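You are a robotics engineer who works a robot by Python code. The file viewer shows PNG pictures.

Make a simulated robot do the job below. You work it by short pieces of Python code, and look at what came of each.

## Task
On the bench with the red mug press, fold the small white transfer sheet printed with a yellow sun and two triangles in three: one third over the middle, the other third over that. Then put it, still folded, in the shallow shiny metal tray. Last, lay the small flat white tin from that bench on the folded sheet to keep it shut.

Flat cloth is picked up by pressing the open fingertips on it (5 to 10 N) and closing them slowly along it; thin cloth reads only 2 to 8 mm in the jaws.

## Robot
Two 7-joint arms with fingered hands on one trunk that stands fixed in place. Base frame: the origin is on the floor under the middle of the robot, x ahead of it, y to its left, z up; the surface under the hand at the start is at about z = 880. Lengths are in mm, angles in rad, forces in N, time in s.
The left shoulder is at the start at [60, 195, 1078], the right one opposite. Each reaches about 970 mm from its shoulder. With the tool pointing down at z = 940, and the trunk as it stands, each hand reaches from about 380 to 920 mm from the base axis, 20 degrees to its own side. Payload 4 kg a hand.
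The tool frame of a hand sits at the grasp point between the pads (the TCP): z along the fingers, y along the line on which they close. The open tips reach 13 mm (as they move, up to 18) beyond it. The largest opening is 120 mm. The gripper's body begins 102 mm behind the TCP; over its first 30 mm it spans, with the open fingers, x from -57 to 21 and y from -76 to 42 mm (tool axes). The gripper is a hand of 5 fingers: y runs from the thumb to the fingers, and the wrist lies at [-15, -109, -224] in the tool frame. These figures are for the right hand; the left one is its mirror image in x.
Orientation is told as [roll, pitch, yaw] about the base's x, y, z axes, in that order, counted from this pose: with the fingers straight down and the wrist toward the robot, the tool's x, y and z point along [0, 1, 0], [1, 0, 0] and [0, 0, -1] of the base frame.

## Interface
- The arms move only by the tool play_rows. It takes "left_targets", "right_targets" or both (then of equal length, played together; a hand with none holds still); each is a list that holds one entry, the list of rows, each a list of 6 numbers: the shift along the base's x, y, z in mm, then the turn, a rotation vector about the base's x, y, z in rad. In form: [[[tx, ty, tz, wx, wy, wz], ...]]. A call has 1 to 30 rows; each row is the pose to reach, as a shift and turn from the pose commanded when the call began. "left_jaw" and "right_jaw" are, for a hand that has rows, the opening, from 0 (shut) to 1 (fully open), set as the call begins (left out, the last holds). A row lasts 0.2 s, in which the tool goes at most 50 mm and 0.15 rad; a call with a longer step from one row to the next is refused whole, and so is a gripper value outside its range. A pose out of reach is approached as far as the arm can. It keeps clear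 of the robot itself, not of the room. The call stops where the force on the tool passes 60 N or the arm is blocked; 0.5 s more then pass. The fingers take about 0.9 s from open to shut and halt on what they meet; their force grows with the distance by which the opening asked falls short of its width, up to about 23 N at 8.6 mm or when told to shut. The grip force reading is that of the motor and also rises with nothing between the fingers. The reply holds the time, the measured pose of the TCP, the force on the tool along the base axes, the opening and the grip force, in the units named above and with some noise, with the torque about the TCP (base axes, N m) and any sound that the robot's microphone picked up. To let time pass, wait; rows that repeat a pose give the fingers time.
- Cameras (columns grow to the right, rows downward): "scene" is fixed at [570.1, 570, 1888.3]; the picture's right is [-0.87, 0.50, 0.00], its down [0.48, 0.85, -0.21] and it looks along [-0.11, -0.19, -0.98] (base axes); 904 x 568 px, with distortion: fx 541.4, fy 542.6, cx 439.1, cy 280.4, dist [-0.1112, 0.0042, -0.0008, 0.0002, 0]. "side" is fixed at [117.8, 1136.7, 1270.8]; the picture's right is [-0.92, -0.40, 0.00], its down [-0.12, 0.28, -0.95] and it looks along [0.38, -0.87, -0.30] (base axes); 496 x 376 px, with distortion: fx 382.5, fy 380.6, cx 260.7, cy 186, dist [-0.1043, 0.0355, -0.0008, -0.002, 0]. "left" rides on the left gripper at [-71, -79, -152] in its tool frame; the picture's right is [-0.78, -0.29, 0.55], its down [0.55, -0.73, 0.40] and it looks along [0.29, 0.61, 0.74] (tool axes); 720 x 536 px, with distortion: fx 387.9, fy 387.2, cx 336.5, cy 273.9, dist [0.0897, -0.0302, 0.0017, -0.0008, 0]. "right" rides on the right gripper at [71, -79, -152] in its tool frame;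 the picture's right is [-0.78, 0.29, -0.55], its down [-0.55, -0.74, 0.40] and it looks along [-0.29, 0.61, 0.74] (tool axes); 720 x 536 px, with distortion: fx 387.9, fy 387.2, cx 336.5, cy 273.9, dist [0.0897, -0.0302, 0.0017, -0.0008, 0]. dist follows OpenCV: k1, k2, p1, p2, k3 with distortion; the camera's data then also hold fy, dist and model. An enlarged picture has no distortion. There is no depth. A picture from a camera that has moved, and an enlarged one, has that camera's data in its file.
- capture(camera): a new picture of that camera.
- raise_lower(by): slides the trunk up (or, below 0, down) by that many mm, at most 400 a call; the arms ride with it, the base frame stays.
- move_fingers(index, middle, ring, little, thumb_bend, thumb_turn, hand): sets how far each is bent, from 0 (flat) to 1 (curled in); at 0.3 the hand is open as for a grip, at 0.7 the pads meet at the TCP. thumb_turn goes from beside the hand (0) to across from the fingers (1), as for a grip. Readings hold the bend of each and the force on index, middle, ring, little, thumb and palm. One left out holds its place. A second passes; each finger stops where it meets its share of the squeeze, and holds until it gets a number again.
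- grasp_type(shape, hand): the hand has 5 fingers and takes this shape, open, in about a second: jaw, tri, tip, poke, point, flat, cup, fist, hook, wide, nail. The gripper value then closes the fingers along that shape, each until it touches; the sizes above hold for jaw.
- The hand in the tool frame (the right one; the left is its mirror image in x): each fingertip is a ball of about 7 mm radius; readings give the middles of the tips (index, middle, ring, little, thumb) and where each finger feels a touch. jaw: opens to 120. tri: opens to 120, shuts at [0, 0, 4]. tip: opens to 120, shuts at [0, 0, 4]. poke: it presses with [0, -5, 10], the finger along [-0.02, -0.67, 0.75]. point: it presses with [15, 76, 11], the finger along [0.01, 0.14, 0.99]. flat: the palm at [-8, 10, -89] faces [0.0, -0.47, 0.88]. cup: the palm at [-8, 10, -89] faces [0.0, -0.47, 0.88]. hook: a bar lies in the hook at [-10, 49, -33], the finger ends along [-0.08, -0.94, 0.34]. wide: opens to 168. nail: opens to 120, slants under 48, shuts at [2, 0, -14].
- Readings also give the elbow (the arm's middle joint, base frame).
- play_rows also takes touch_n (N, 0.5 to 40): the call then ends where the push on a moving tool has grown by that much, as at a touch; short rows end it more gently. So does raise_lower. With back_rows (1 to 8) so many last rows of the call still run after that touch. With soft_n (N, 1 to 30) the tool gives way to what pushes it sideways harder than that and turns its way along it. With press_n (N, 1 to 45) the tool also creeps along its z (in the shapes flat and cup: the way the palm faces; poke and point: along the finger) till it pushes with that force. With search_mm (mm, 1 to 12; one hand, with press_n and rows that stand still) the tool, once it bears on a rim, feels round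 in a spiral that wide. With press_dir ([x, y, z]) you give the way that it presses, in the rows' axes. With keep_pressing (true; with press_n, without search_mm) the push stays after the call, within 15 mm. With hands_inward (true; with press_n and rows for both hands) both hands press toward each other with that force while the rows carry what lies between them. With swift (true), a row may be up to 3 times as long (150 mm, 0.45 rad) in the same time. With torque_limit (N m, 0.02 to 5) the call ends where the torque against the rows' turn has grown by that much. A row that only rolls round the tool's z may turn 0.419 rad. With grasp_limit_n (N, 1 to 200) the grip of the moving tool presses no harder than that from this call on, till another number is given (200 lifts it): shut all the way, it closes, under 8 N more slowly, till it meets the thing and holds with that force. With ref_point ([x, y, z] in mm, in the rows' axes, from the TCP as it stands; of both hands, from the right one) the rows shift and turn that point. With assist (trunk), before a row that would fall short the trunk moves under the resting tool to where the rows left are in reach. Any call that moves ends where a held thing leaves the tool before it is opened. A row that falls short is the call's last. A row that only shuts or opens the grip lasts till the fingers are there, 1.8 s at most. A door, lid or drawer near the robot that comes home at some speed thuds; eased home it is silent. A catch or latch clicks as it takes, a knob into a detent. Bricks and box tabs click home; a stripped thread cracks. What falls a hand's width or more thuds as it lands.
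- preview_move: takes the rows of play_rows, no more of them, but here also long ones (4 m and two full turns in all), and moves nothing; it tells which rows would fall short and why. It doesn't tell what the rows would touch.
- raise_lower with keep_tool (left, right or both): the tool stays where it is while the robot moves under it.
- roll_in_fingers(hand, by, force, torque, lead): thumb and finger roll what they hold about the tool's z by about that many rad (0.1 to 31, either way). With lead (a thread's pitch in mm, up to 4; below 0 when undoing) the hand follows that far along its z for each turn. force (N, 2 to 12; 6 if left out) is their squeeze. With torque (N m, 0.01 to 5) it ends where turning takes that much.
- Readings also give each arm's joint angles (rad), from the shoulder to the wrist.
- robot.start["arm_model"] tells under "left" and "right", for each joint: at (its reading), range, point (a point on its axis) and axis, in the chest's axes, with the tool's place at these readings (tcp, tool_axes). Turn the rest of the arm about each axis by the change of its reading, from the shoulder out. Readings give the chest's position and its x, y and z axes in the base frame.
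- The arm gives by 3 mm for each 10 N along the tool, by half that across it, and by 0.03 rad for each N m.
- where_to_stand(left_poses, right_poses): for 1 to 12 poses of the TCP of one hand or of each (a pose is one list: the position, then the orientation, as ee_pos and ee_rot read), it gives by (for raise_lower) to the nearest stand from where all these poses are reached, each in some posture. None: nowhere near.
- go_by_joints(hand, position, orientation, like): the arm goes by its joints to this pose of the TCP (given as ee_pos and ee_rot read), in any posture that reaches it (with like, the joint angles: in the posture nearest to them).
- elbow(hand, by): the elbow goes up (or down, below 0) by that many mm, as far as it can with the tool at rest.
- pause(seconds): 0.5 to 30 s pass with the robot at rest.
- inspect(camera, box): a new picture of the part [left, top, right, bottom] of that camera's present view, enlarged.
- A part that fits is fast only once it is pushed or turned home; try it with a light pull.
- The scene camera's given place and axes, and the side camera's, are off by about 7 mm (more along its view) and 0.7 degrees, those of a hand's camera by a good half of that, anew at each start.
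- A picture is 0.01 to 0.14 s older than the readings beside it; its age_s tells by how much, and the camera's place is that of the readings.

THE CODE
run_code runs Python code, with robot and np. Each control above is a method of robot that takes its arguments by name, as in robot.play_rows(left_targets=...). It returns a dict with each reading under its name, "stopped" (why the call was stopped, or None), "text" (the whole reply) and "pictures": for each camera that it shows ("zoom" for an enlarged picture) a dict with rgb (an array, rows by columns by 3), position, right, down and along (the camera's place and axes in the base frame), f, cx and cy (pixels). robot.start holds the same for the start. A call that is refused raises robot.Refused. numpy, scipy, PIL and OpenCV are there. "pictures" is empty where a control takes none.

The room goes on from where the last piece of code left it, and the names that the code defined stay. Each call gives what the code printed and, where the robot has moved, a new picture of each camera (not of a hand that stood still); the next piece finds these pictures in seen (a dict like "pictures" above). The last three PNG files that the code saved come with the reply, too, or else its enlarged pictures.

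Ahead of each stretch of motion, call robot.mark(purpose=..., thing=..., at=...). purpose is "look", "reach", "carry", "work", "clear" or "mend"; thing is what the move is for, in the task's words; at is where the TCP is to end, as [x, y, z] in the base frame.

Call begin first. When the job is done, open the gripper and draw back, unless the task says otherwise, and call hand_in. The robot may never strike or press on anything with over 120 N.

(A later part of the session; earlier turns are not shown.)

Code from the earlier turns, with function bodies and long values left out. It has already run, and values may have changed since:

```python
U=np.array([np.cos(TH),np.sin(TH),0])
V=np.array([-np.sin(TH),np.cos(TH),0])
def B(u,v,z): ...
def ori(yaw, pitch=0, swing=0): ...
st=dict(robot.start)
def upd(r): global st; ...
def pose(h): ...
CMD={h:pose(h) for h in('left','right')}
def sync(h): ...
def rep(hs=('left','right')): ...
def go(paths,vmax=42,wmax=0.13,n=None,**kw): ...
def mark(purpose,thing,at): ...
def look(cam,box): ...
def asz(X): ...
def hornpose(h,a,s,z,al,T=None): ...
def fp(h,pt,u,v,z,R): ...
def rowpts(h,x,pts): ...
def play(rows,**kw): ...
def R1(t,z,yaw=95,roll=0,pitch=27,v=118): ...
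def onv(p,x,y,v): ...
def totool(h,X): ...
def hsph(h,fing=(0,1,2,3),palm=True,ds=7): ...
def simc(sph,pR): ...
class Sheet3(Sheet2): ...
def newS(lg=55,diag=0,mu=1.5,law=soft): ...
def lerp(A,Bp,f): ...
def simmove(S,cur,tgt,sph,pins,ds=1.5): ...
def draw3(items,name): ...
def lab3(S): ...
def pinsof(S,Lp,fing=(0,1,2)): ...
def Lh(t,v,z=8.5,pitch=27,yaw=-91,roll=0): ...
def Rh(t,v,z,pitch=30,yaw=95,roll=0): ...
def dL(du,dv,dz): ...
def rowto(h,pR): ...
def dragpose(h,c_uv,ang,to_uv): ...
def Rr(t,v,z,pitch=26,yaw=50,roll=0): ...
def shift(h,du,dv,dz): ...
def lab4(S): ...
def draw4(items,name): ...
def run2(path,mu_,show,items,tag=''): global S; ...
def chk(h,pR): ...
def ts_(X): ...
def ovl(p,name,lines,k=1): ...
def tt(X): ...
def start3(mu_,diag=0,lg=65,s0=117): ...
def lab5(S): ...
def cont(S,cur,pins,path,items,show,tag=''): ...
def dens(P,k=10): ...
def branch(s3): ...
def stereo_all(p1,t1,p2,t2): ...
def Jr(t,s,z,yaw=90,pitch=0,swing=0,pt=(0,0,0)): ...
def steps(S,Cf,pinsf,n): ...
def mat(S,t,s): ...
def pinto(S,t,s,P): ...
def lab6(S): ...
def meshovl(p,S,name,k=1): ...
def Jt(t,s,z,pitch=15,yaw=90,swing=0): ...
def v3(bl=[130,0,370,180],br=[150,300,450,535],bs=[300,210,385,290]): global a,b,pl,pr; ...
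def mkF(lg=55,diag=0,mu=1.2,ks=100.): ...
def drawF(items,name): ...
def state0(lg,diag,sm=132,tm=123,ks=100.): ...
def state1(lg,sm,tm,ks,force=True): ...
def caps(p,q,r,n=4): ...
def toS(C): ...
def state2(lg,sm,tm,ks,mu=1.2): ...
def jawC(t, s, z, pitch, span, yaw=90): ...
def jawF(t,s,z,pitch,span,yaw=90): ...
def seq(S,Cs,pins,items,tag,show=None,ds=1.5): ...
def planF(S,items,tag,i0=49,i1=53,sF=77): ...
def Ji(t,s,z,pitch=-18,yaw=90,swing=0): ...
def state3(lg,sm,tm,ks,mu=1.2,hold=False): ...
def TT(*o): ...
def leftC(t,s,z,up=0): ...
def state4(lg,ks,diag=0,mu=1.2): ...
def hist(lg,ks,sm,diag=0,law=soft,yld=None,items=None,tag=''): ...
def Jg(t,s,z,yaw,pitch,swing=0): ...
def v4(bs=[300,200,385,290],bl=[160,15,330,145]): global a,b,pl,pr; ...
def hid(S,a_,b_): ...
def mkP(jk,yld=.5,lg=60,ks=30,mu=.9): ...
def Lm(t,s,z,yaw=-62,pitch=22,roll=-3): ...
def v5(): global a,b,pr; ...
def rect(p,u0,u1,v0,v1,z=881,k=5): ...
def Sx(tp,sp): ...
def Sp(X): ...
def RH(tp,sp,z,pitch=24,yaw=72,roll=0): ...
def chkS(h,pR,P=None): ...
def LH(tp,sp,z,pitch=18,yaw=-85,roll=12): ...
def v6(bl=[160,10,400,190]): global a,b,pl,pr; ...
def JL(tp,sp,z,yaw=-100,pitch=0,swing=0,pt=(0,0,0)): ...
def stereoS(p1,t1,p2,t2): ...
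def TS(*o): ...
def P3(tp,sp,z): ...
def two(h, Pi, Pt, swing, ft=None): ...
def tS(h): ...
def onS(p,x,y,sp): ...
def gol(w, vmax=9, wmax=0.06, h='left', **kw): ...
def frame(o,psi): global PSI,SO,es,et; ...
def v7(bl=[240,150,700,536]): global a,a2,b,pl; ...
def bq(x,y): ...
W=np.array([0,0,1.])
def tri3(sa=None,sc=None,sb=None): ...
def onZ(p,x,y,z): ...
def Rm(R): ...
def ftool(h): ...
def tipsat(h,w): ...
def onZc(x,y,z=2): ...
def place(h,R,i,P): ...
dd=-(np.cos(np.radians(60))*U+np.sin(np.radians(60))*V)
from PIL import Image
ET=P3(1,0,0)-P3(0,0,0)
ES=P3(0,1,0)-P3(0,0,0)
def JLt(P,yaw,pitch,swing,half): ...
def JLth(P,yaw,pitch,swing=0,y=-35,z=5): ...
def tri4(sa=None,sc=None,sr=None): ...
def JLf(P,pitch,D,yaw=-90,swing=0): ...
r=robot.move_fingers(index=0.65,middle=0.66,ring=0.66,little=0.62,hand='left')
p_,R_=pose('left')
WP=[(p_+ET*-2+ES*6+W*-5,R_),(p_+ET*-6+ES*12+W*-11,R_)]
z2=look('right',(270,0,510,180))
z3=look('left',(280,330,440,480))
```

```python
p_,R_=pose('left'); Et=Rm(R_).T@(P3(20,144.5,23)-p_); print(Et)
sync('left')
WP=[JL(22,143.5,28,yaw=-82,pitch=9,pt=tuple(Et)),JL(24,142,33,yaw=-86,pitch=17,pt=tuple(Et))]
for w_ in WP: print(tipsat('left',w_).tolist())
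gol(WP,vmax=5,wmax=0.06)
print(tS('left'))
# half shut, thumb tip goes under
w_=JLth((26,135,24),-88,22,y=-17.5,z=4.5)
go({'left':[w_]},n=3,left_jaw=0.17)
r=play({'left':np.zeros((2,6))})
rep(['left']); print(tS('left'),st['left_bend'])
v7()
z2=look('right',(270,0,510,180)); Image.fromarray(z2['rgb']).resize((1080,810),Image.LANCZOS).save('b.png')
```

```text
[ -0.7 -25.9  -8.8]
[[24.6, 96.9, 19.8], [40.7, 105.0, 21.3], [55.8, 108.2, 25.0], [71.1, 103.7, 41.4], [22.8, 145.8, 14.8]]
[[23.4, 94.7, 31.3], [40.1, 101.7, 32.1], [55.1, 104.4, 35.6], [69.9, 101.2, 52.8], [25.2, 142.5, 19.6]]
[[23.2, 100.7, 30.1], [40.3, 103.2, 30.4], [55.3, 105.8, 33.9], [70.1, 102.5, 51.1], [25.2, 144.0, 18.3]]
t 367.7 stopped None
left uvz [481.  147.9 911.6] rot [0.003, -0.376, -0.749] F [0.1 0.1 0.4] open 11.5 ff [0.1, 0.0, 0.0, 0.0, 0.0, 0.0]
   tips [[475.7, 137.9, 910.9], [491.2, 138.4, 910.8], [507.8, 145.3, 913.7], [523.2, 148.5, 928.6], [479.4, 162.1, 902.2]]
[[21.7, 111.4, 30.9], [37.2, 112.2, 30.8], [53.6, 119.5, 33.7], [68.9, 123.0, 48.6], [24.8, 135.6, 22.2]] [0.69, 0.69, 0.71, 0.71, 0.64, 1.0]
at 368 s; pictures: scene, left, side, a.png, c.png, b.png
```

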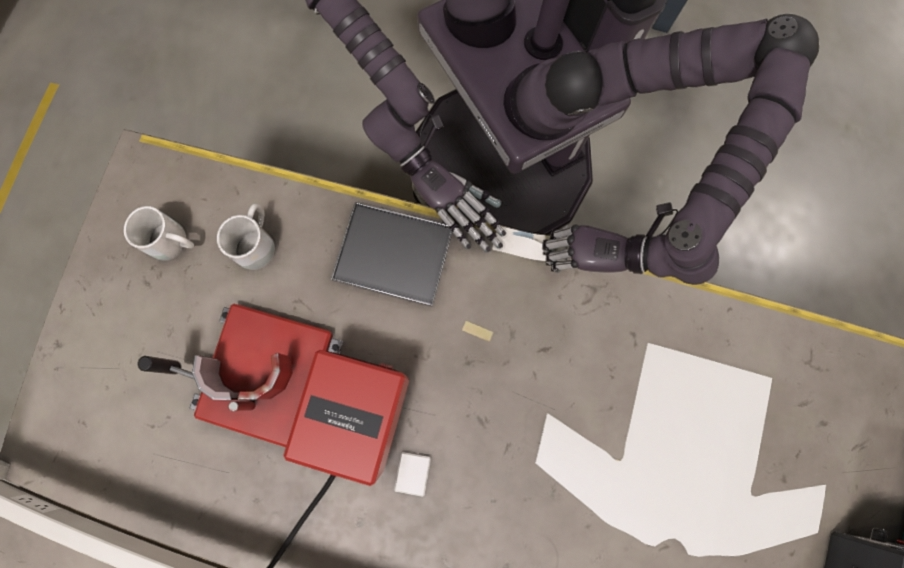

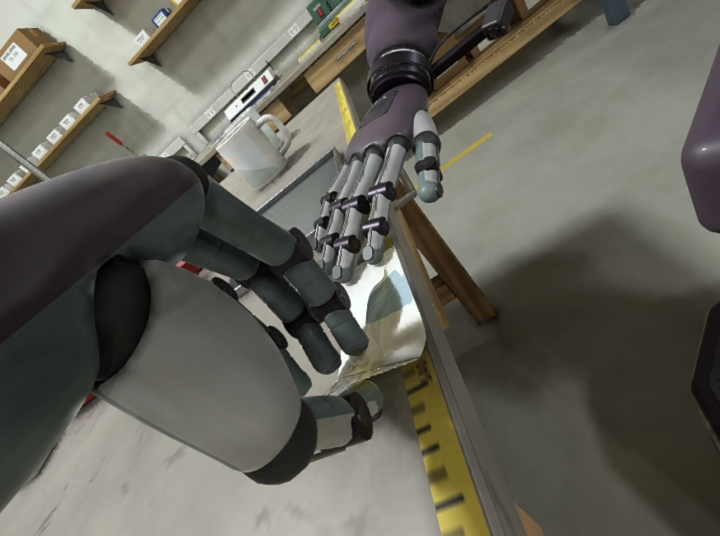

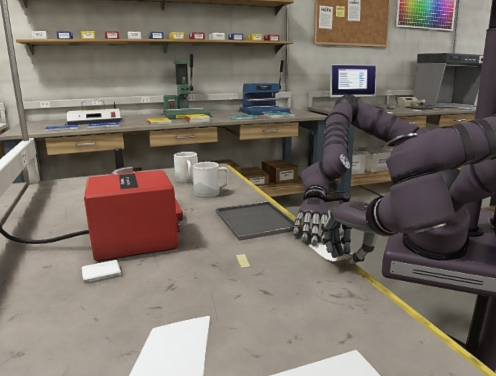

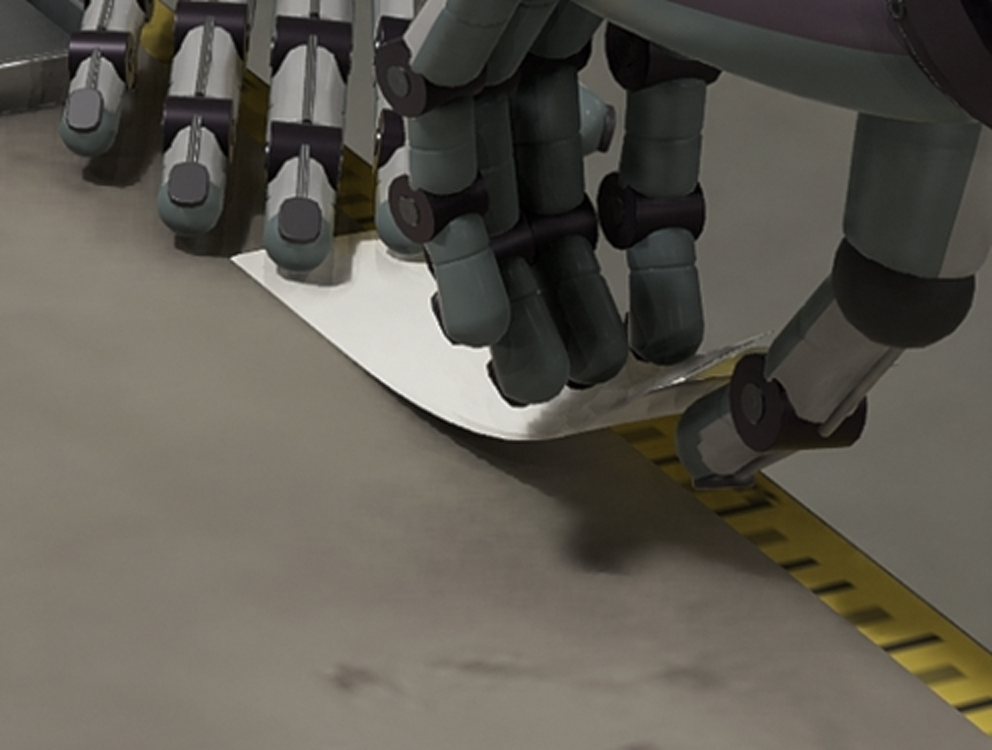

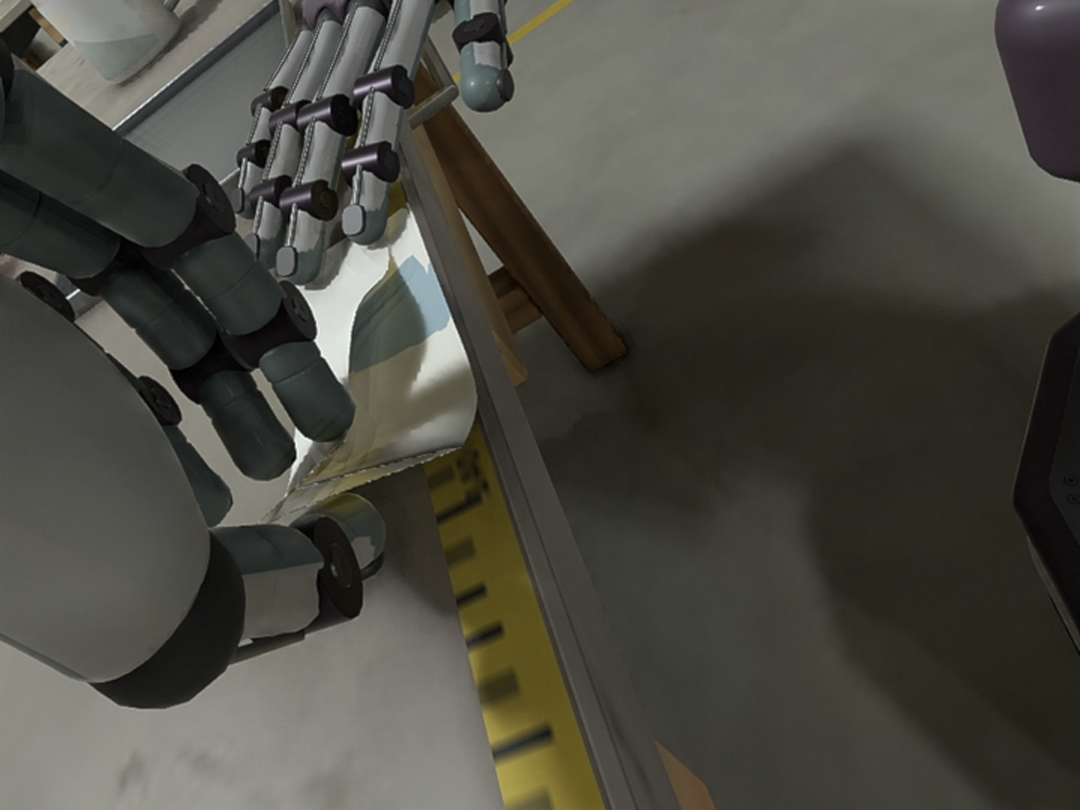

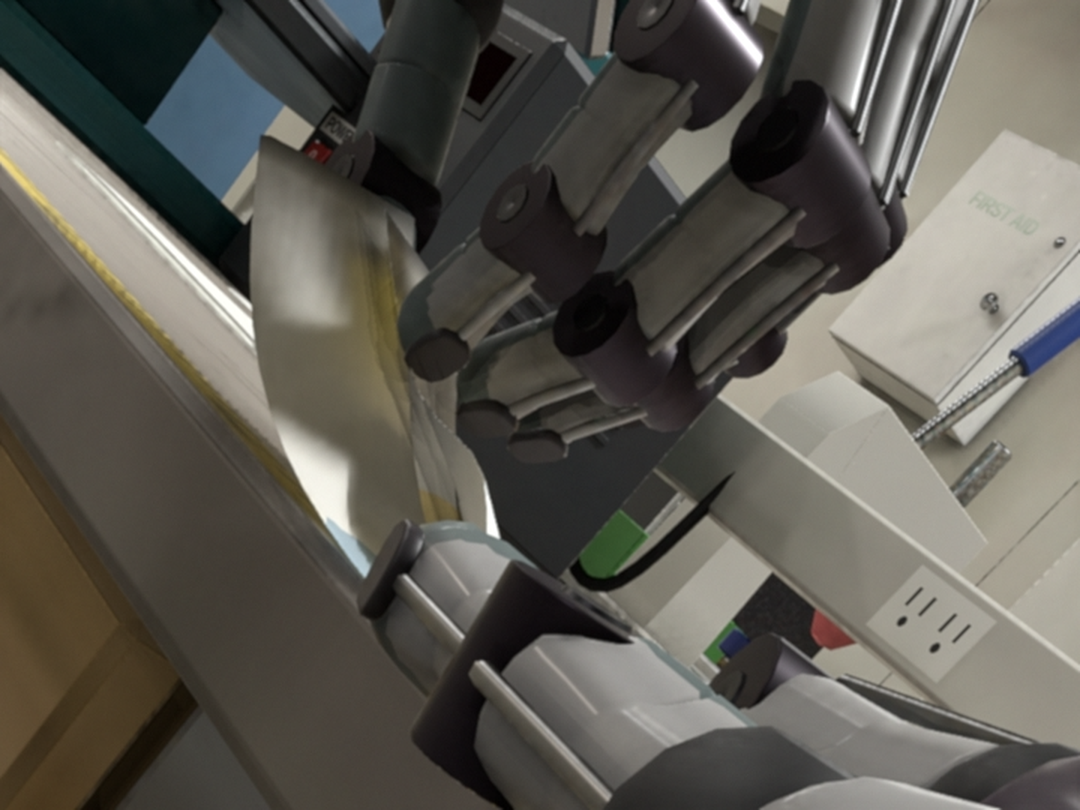

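```python
print('V L',tri4(None,(462,447),(262,135)))
print('crease L',tri4((640,394),(272,520)))
print(st['left_fingertips'])
z3=look('side',(325,235,368,268)); Image.fromarray(z3['rgb']).resize((1116,856),Image.LANCZOS).save('a.png')
z3=look('left',(280,300,440,450)); Image.fromarray(z3['rgb']).save('c.png')
```

```text
V L ([-5.0, 141.8, 36.6], [2.6, 2.6])
crease L ([38.4, 134.6, 34.4], [0.9, 0.9])
[[-5.6, 8.9, 4.2], [9.9, 8.9, 4.4], [26.7, 4.1, -0.6], [42.3, 7.1, -15.3], [-1.1, -16.7, 3.5]]
at 368 s; pictures: a.png, c.png
```

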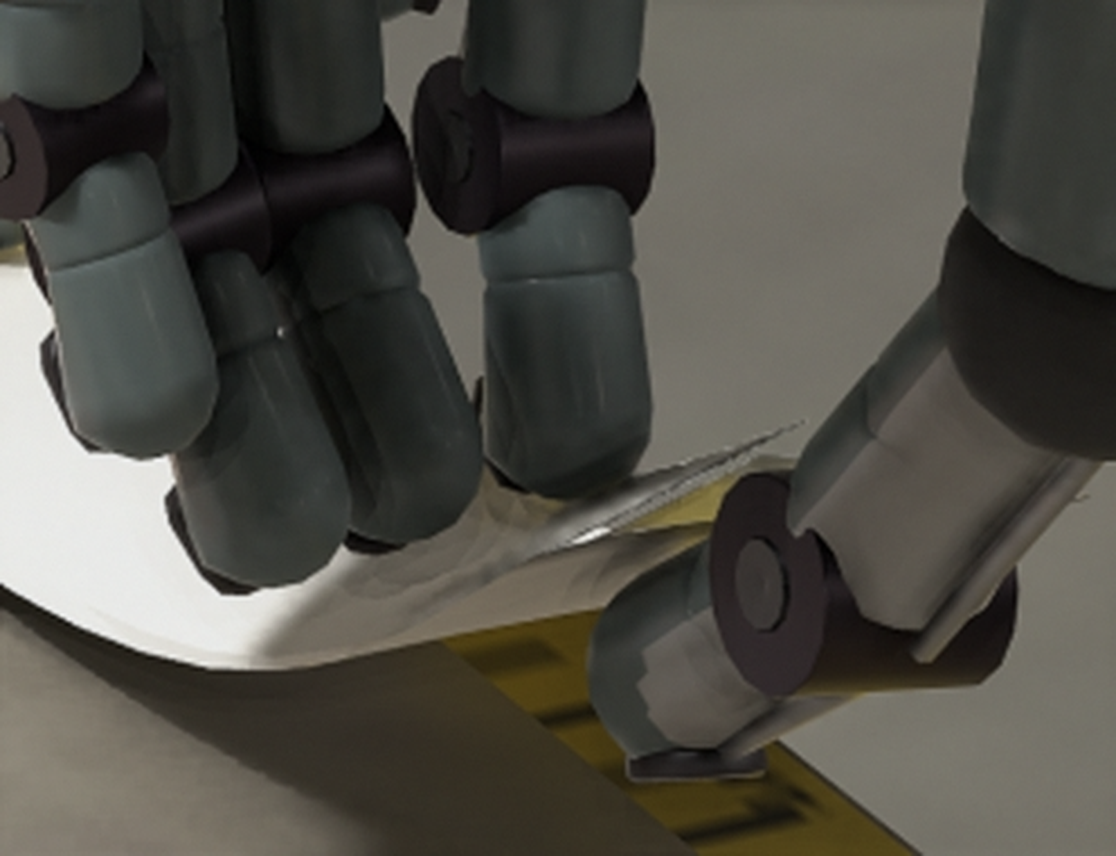

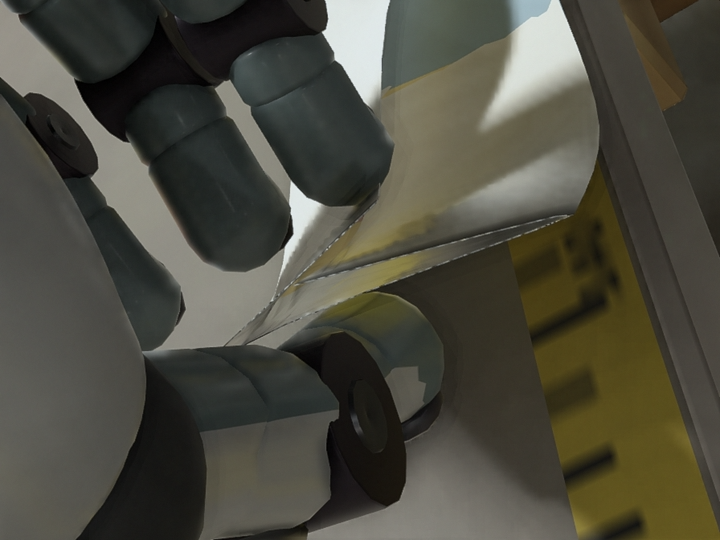

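```python
WP=[JLth((23,129,28),-88,31,y=-17,z=4),JLth((22,121,36),-89,39,y=-17,z=4)]
for w_ in WP: print(tipsat('left',w_).tolist())
gol(WP,vmax=5,wmax=0.06)
rep(['left']); print(tS('left'),st['left_bend'])
v7()
z3=look('left',(250,240,450,430)); Image.fromarray(z3['rgb']).save('b.png')
```

```text
[[18.7, 106.4, 41.2], [34.2, 107.2, 41.0], [50.6, 114.8, 42.8], [65.9, 120.8, 57.0], [21.9, 129.0, 28.6]]
[[17.2, 100.6, 52.1], [32.7, 101.0, 52.0], [49.2, 108.6, 52.9], [64.6, 116.1, 66.2], [20.9, 121.1, 36.6]]
t 370.0 stopped None
left uvz [476.  138.  928.6] rot [0.003, -0.674, -0.766] F [-0.   0.8 -0.6] open 3.7 ff [0.0, 0.1, 0.0, 0.0, 0.0, 0.1]
   tips [[469.7, 129.3, 929.5], [487.1, 130.7, 928.4], [502.4, 137.7, 929.8], [518.1, 145.3, 942.3], [476.6, 146.1, 916.6]]
[[15.9, 102.6, 49.5], [33.2, 104.4, 48.4], [48.4, 111.8, 49.8], [63.9, 119.7, 62.3], [22.4, 119.6, 36.6]] [0.7, 0.7, 0.71, 0.72, 0.66, 1.0]
at 370 s; pictures: scene, left, side, a.png, c.png, b.png
```

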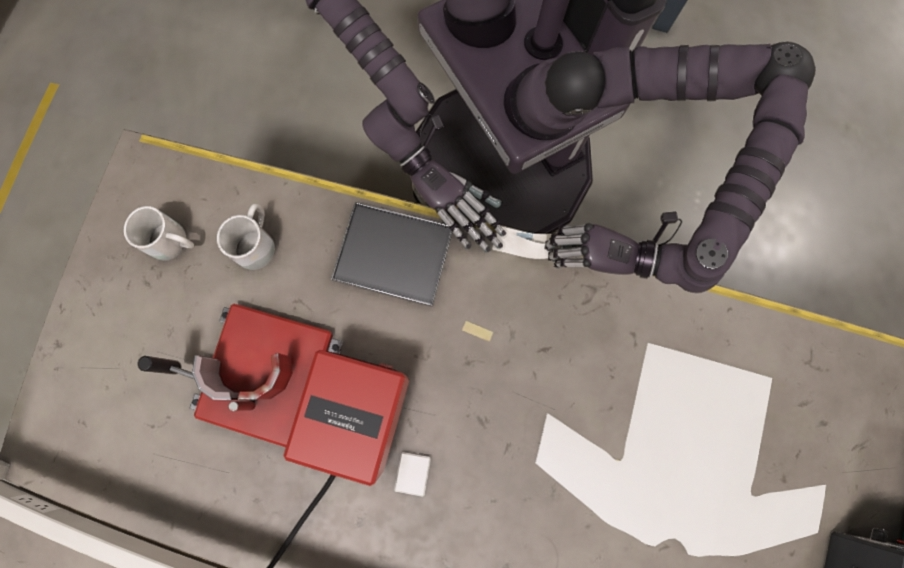

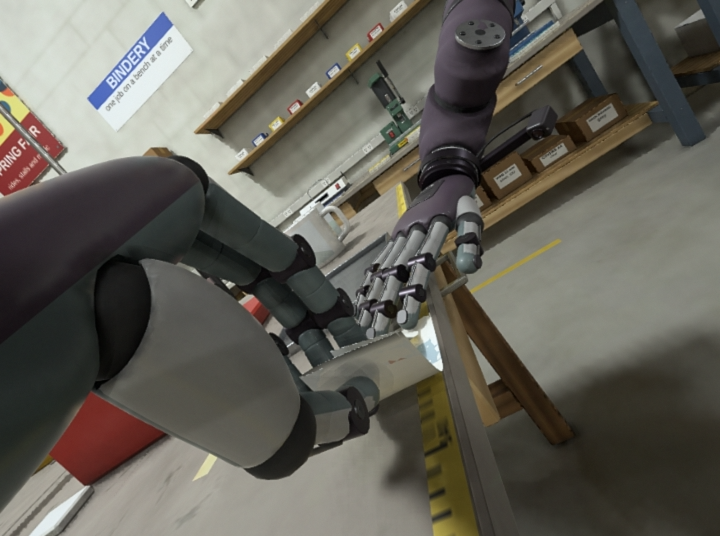

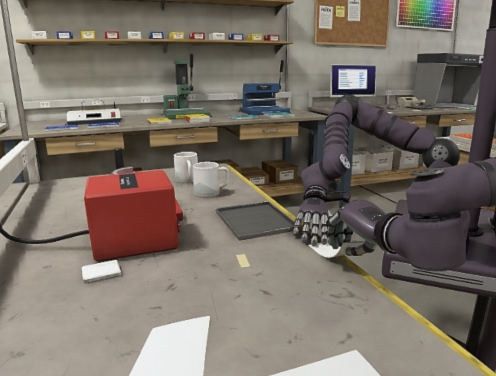

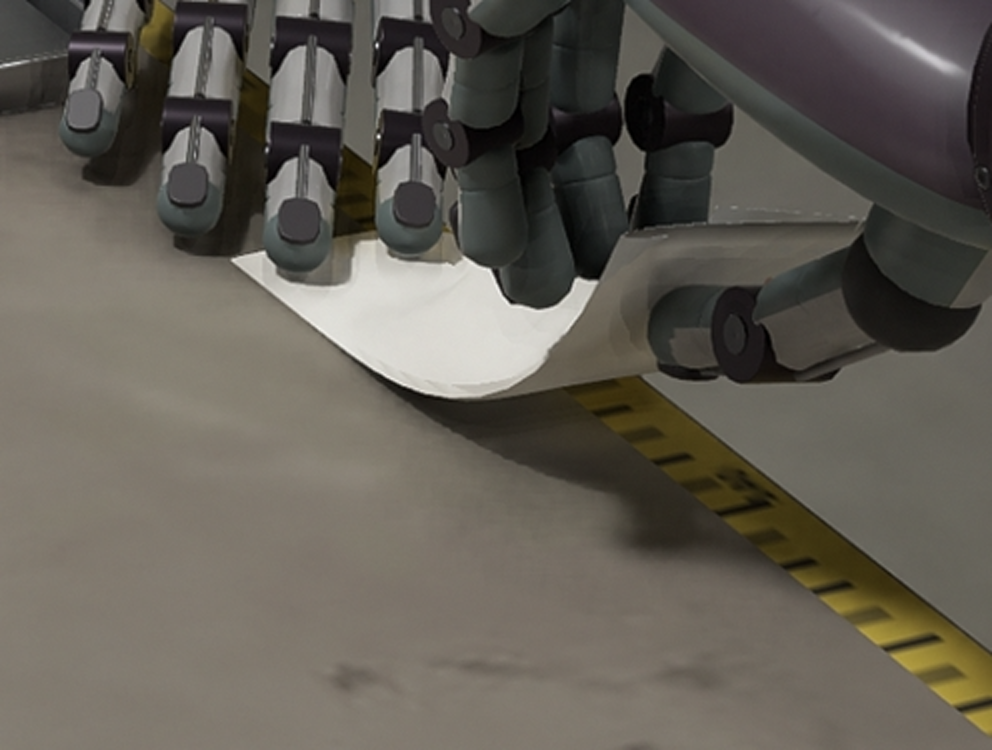

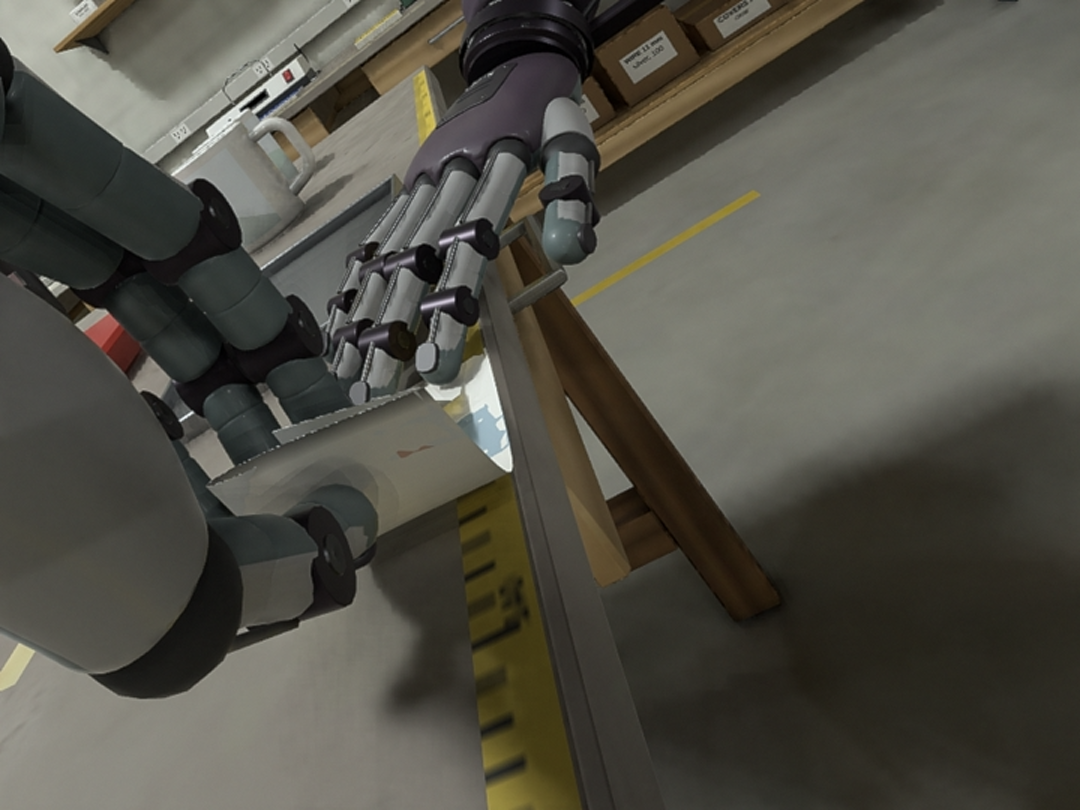

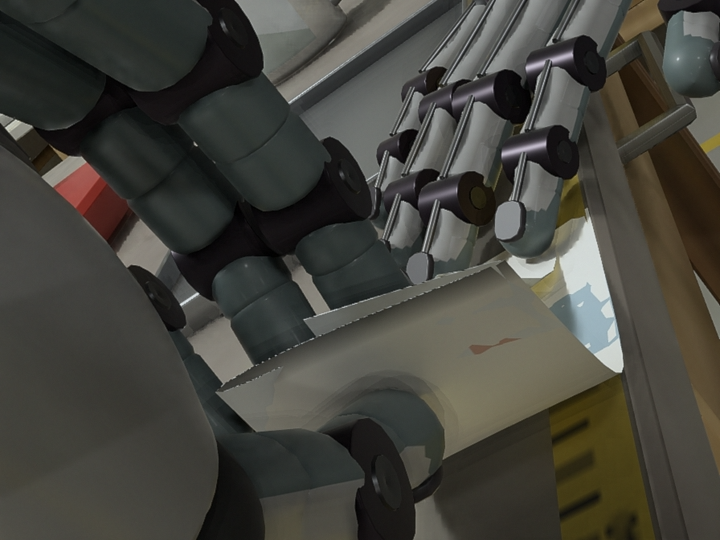

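```python
r=play({'left':np.zeros((2,6))},left_jaw=0.0,grasp_limit_n=9)
rep(['left']); print(tS('left'),st['left_bend'],st['left_gripper_force'])
# candidate poses of the right hand at the tray
def Jb(u,v,z,yaw,pitch,swing,pt=(0,0,0)):
    R=ori(yaw,pitch,swing); return (B(u,v,z)-Rm(R)@np.array(pt,float),R)
for sw_ in (50,-50):
    w_=Jb(560,-157,890,90,0,sw_); print(sw_, np.round([Rm(w_[1])[:,i]@np.c_[U,V,W] for i in range(3)],2))
v7()
```

```text
t 371.0 stopped None
left uvz [475.9 138.  928.6] rot [0.003, -0.674, -0.766] F [-0.7  0.1  0.4] open 1.0 ff [0.1, 0.0, 0.0, 0.0, 0.0, 0.0]
   tips [[469.9, 132.7, 928.0], [486.8, 132.4, 928.7], [503.5, 138.9, 929.0], [517.5, 146.0, 941.9], [475.2, 144.9, 919.1]]
[[16.0, 106.0, 48.0], [32.9, 106.1, 48.7], [49.4, 113.0, 49.0], [63.3, 120.4, 61.9], [21.0, 118.4, 39.1]] [0.71, 0.71, 0.72, 0.72, 0.67, 1.0] 9.0
50 [[-0.6  0.   0.8]
 [ 0.   1.   0. ]
 [-0.8  0.  -0.6]]
-50 [[-0.6  0.  -0.8]
 [ 0.   1.   0. ]
 [ 0.8 -0.  -0.6]]
at 371 s; pictures: scene, right, side, b.png, a.png, c.png
```

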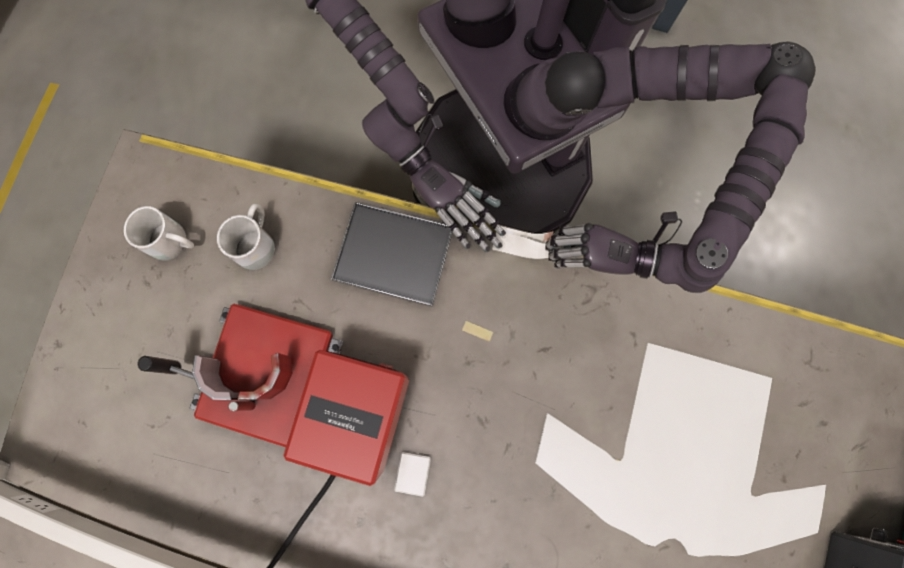

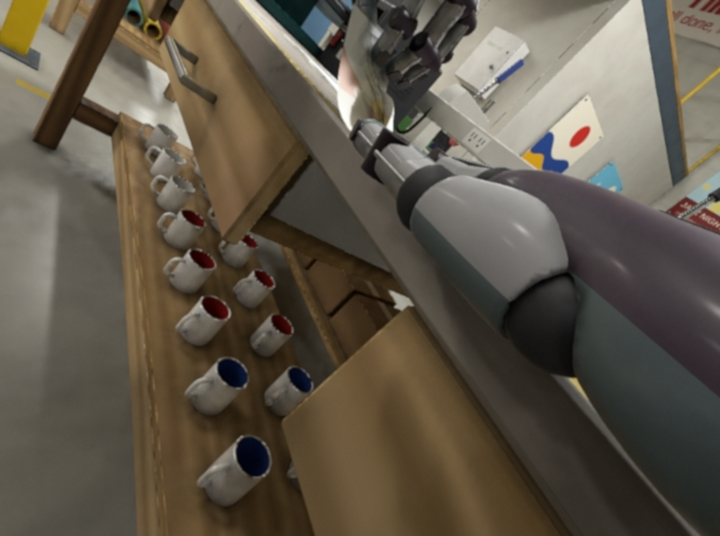

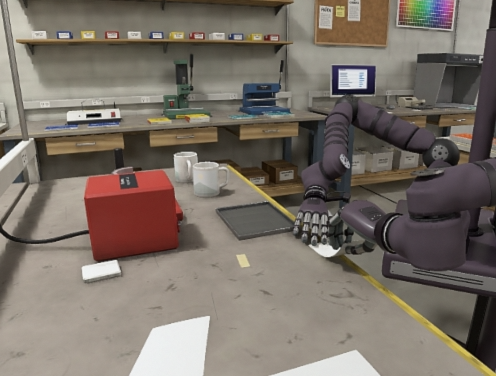

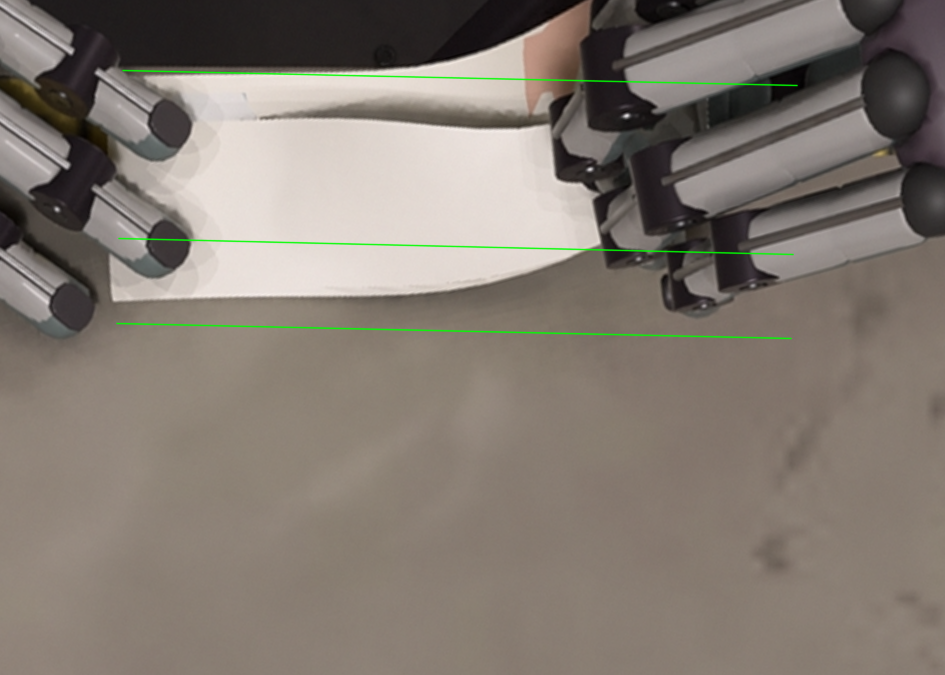

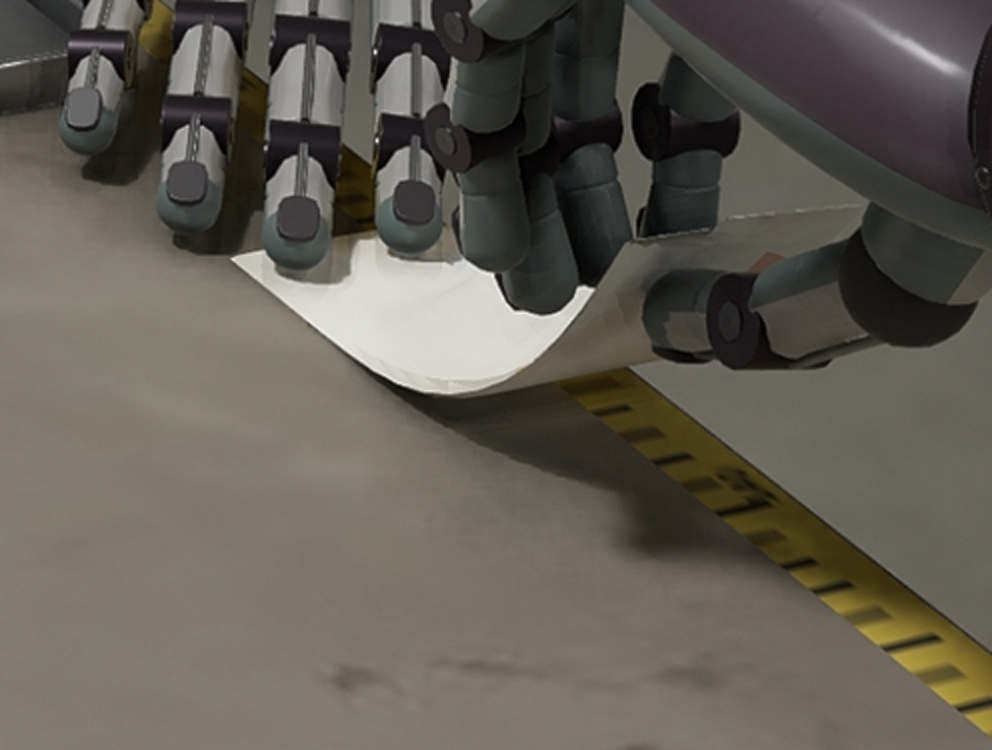

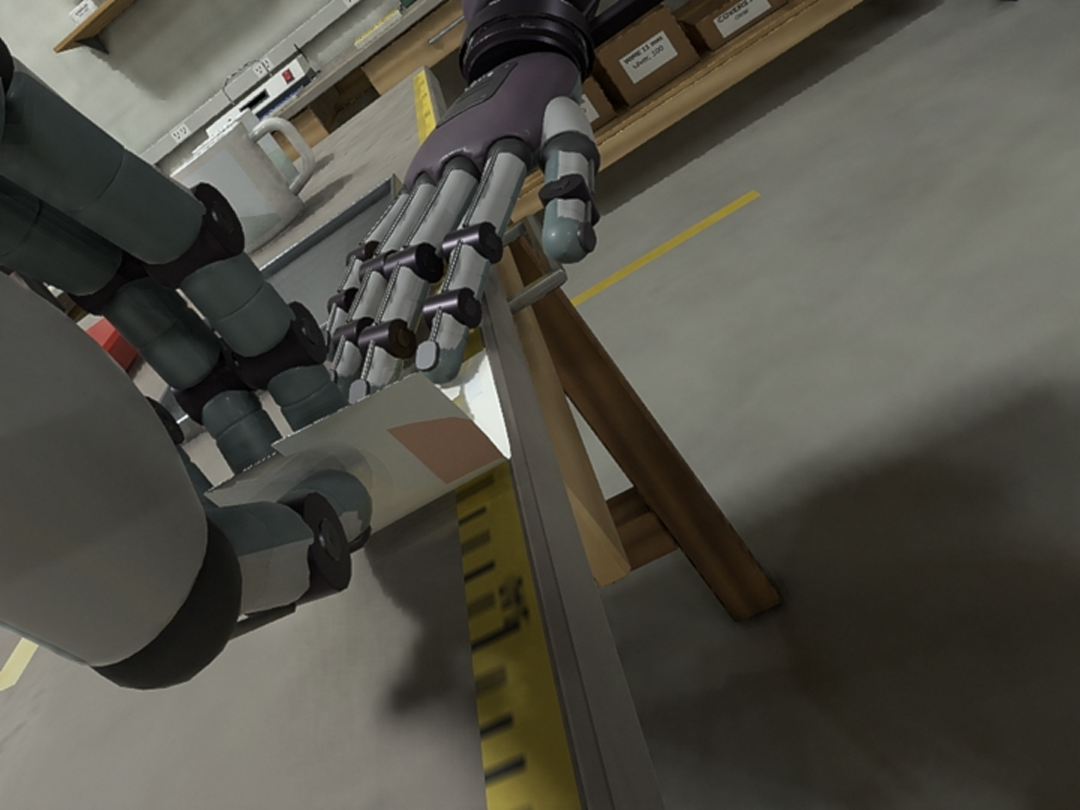

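```python
pL0,RL0=CMD['left']
mark('carry','folded transfer sheet',B(560,-121,927))
rowsR=np.array([np.r_[dd*d_+W*z_,0,0,0] for d_,z_ in ((0,8),(2,15),(10,26),(26,44))])
rowsL=np.array([np.r_[ES*s_+W*z_+ET*t_,0,0,0] for t_,s_,z_ in ((0,-3,6),(0,-7,16),(3,-11,32),(10,-14,52))])
r=play({'left':rowsL,'right':rowsR})
rep(); print(tS('left')); print(tS('right'))
v7()
```

```text
t 372.6 stopped None
left uvz [485.  122.5 981. ] rot [0.002, -0.673, -0.767] F [-0.   0.3 -0.5] open 0.0 ff [0.0, 0.0, 0.1, 0.0, 0.0, 0.0]
   tips [[480.3, 116.8, 979.4], [495.5, 117.0, 979.2], [512.6, 123.3, 981.4], [526.6, 130.4, 994.2], [485.5, 129.1, 970.9]]
right uvz [420.4 -74.9 848.3] rot [-0.043, -0.456, 1.852] F [-0.2  0.4 -0.2] open 0.0 ff [0.0, 0.1, 0.0, 0.0, 0.0, 0.1]
   tips [[455.4, 14.1, 921.6], [480.7, 13.2, 923.4], [494.5, -6.9, 924.2], [499.4, -44.3, 926.6], [400.7, -12.1, 927.6]]
[[26.7, 90.4, 99.4], [41.9, 90.9, 99.2], [58.9, 97.6, 101.4], [72.7, 105.0, 114.2], [31.7, 102.8, 90.9]]
[[4.2, -12.9, 41.6], [29.5, -13.2, 43.4], [43.8, -33.0, 44.2], [49.5, -70.2, 46.6], [-49.9, -40.3, 47.6]]
at 373 s; pictures: scene, right, left, side, b.png, a.png, c.png
```

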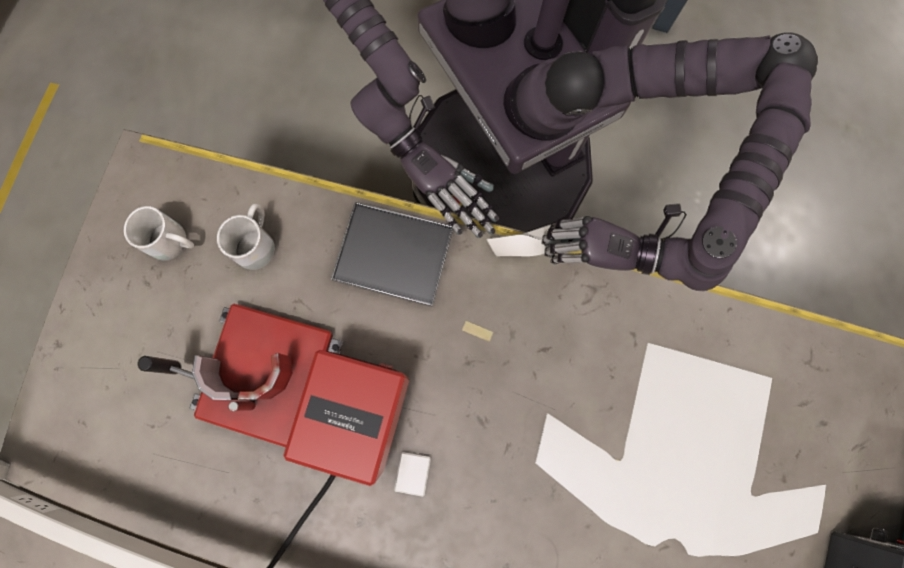

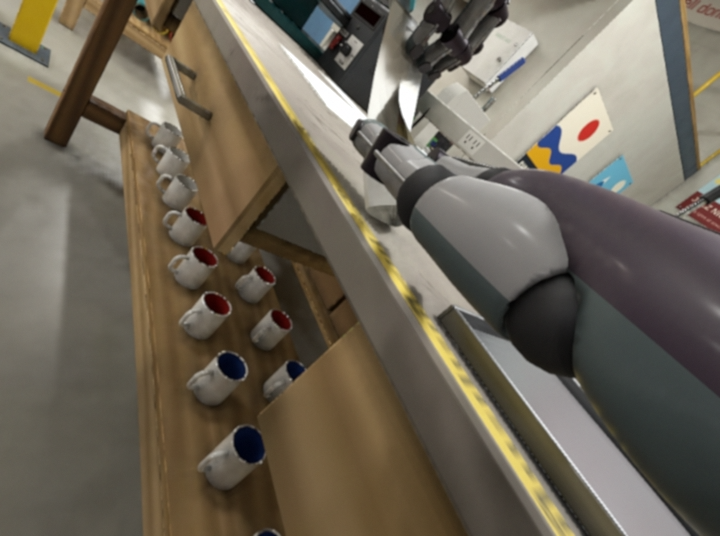

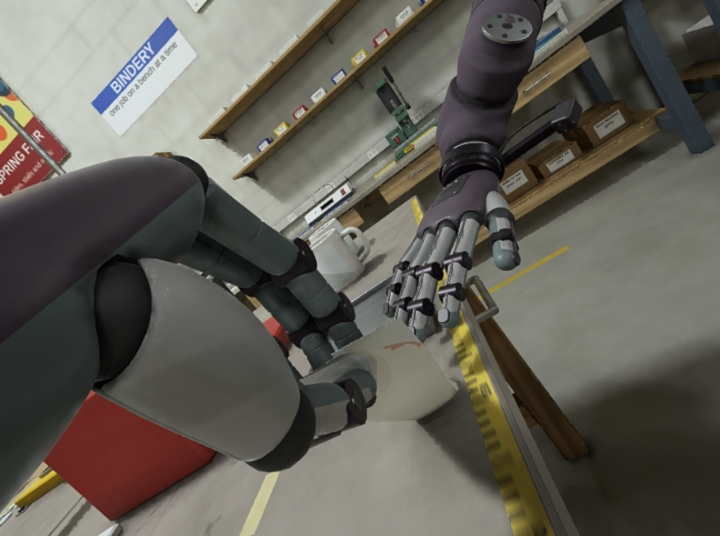

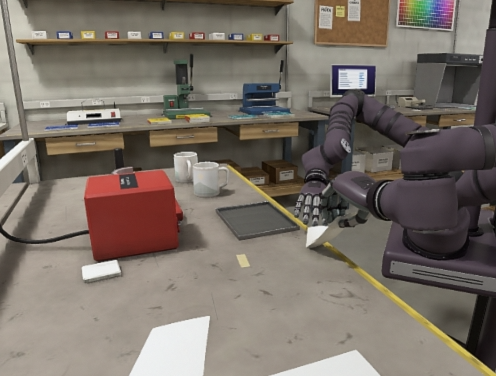

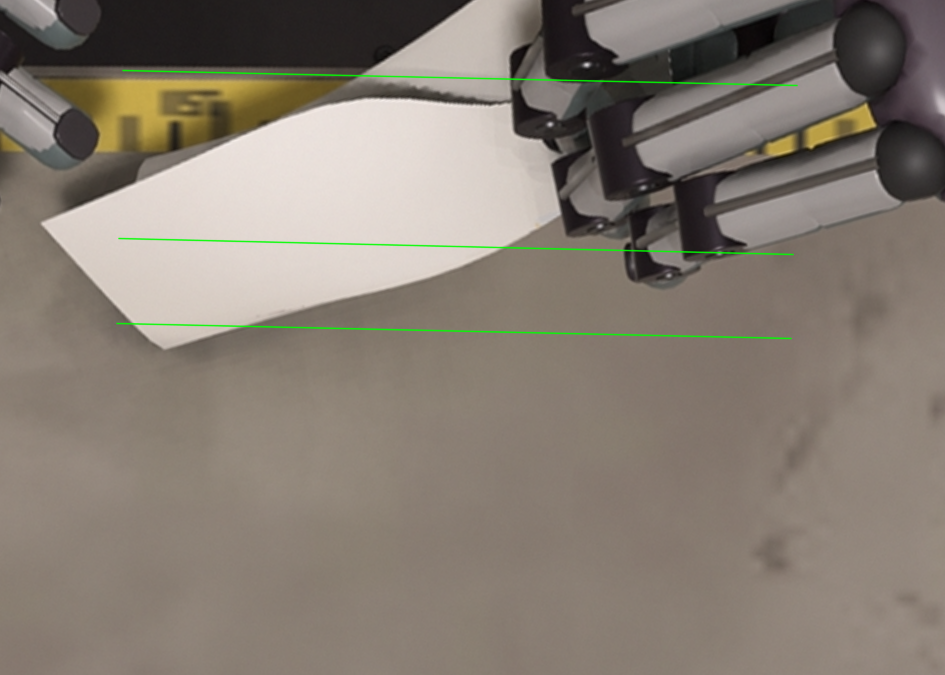

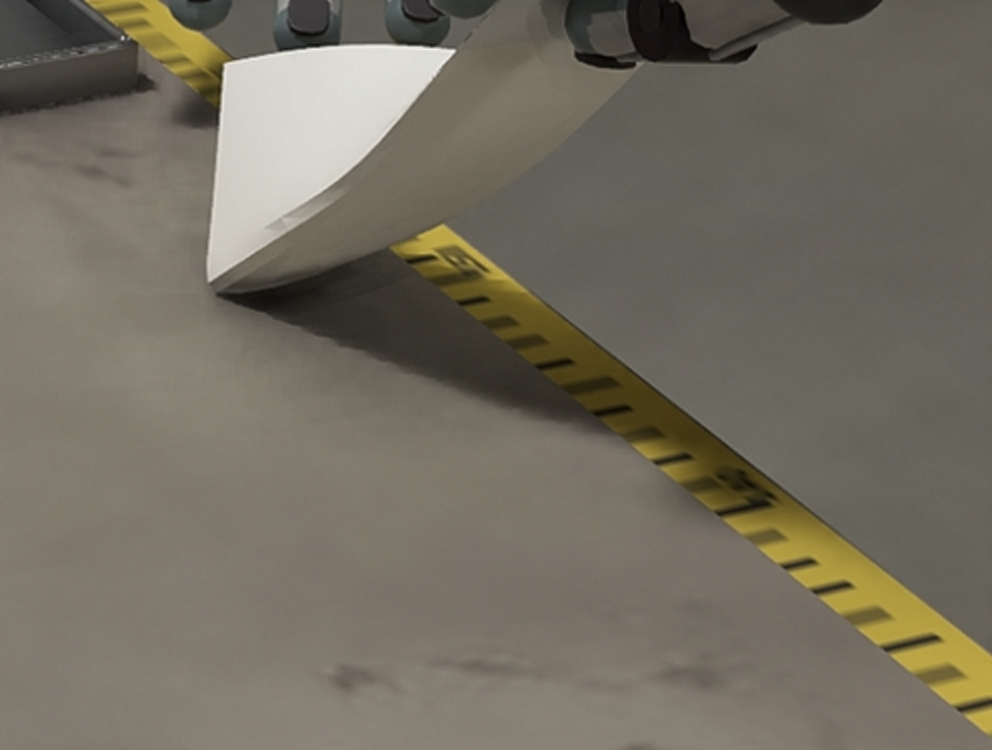

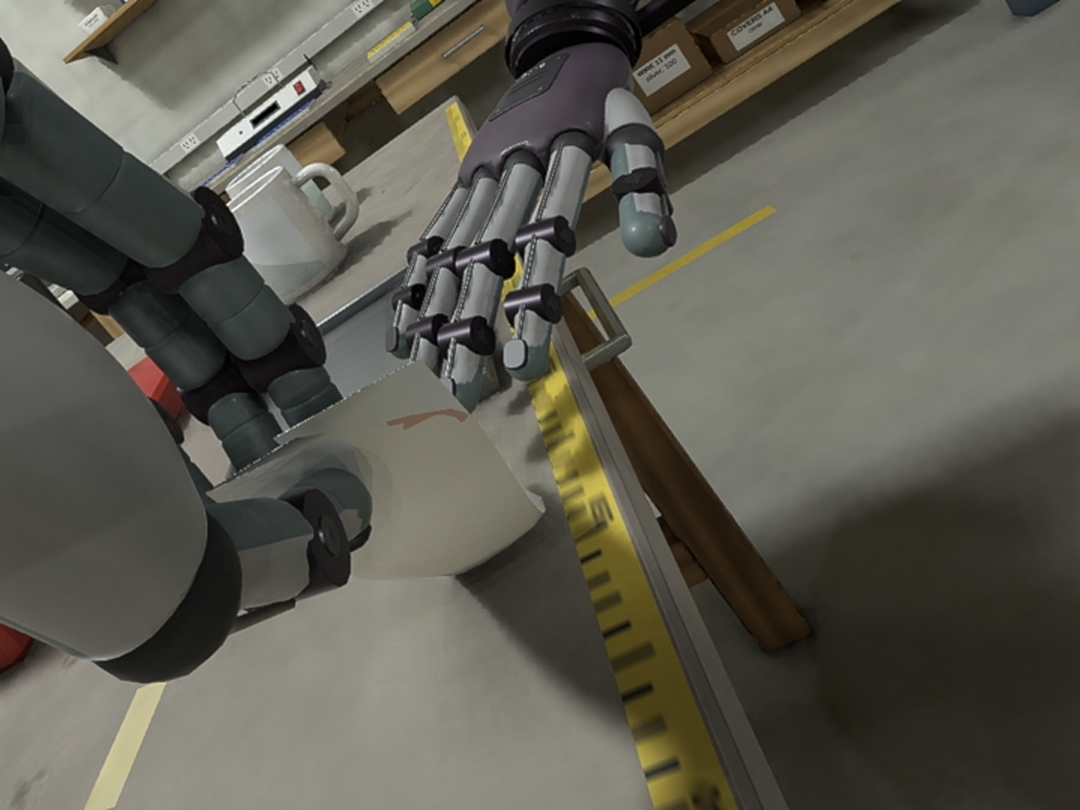

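```python
tr_s=look('scene',(322,190,466,316)); Image.fromarray(tr_s['rgb']).save('a.png'); print(tr_s['rgb'].shape)
tr_d=look('side',(208,190,308,250)); Image.fromarray(tr_d['rgb']).resize((tr_d['rgb'].shape[1]*2,tr_d['rgb'].shape[0]*2),Image.LANCZOS).save('b.png'); print(tr_d['rgb'].shape)
Image.fromarray(rect(tr_s,470,660,-275,-35,892,4)).save('c.png')
```

```text
(571, 904, 3)
(375, 496, 3)
at 373 s; pictures: a.png, b.png, c.png
```

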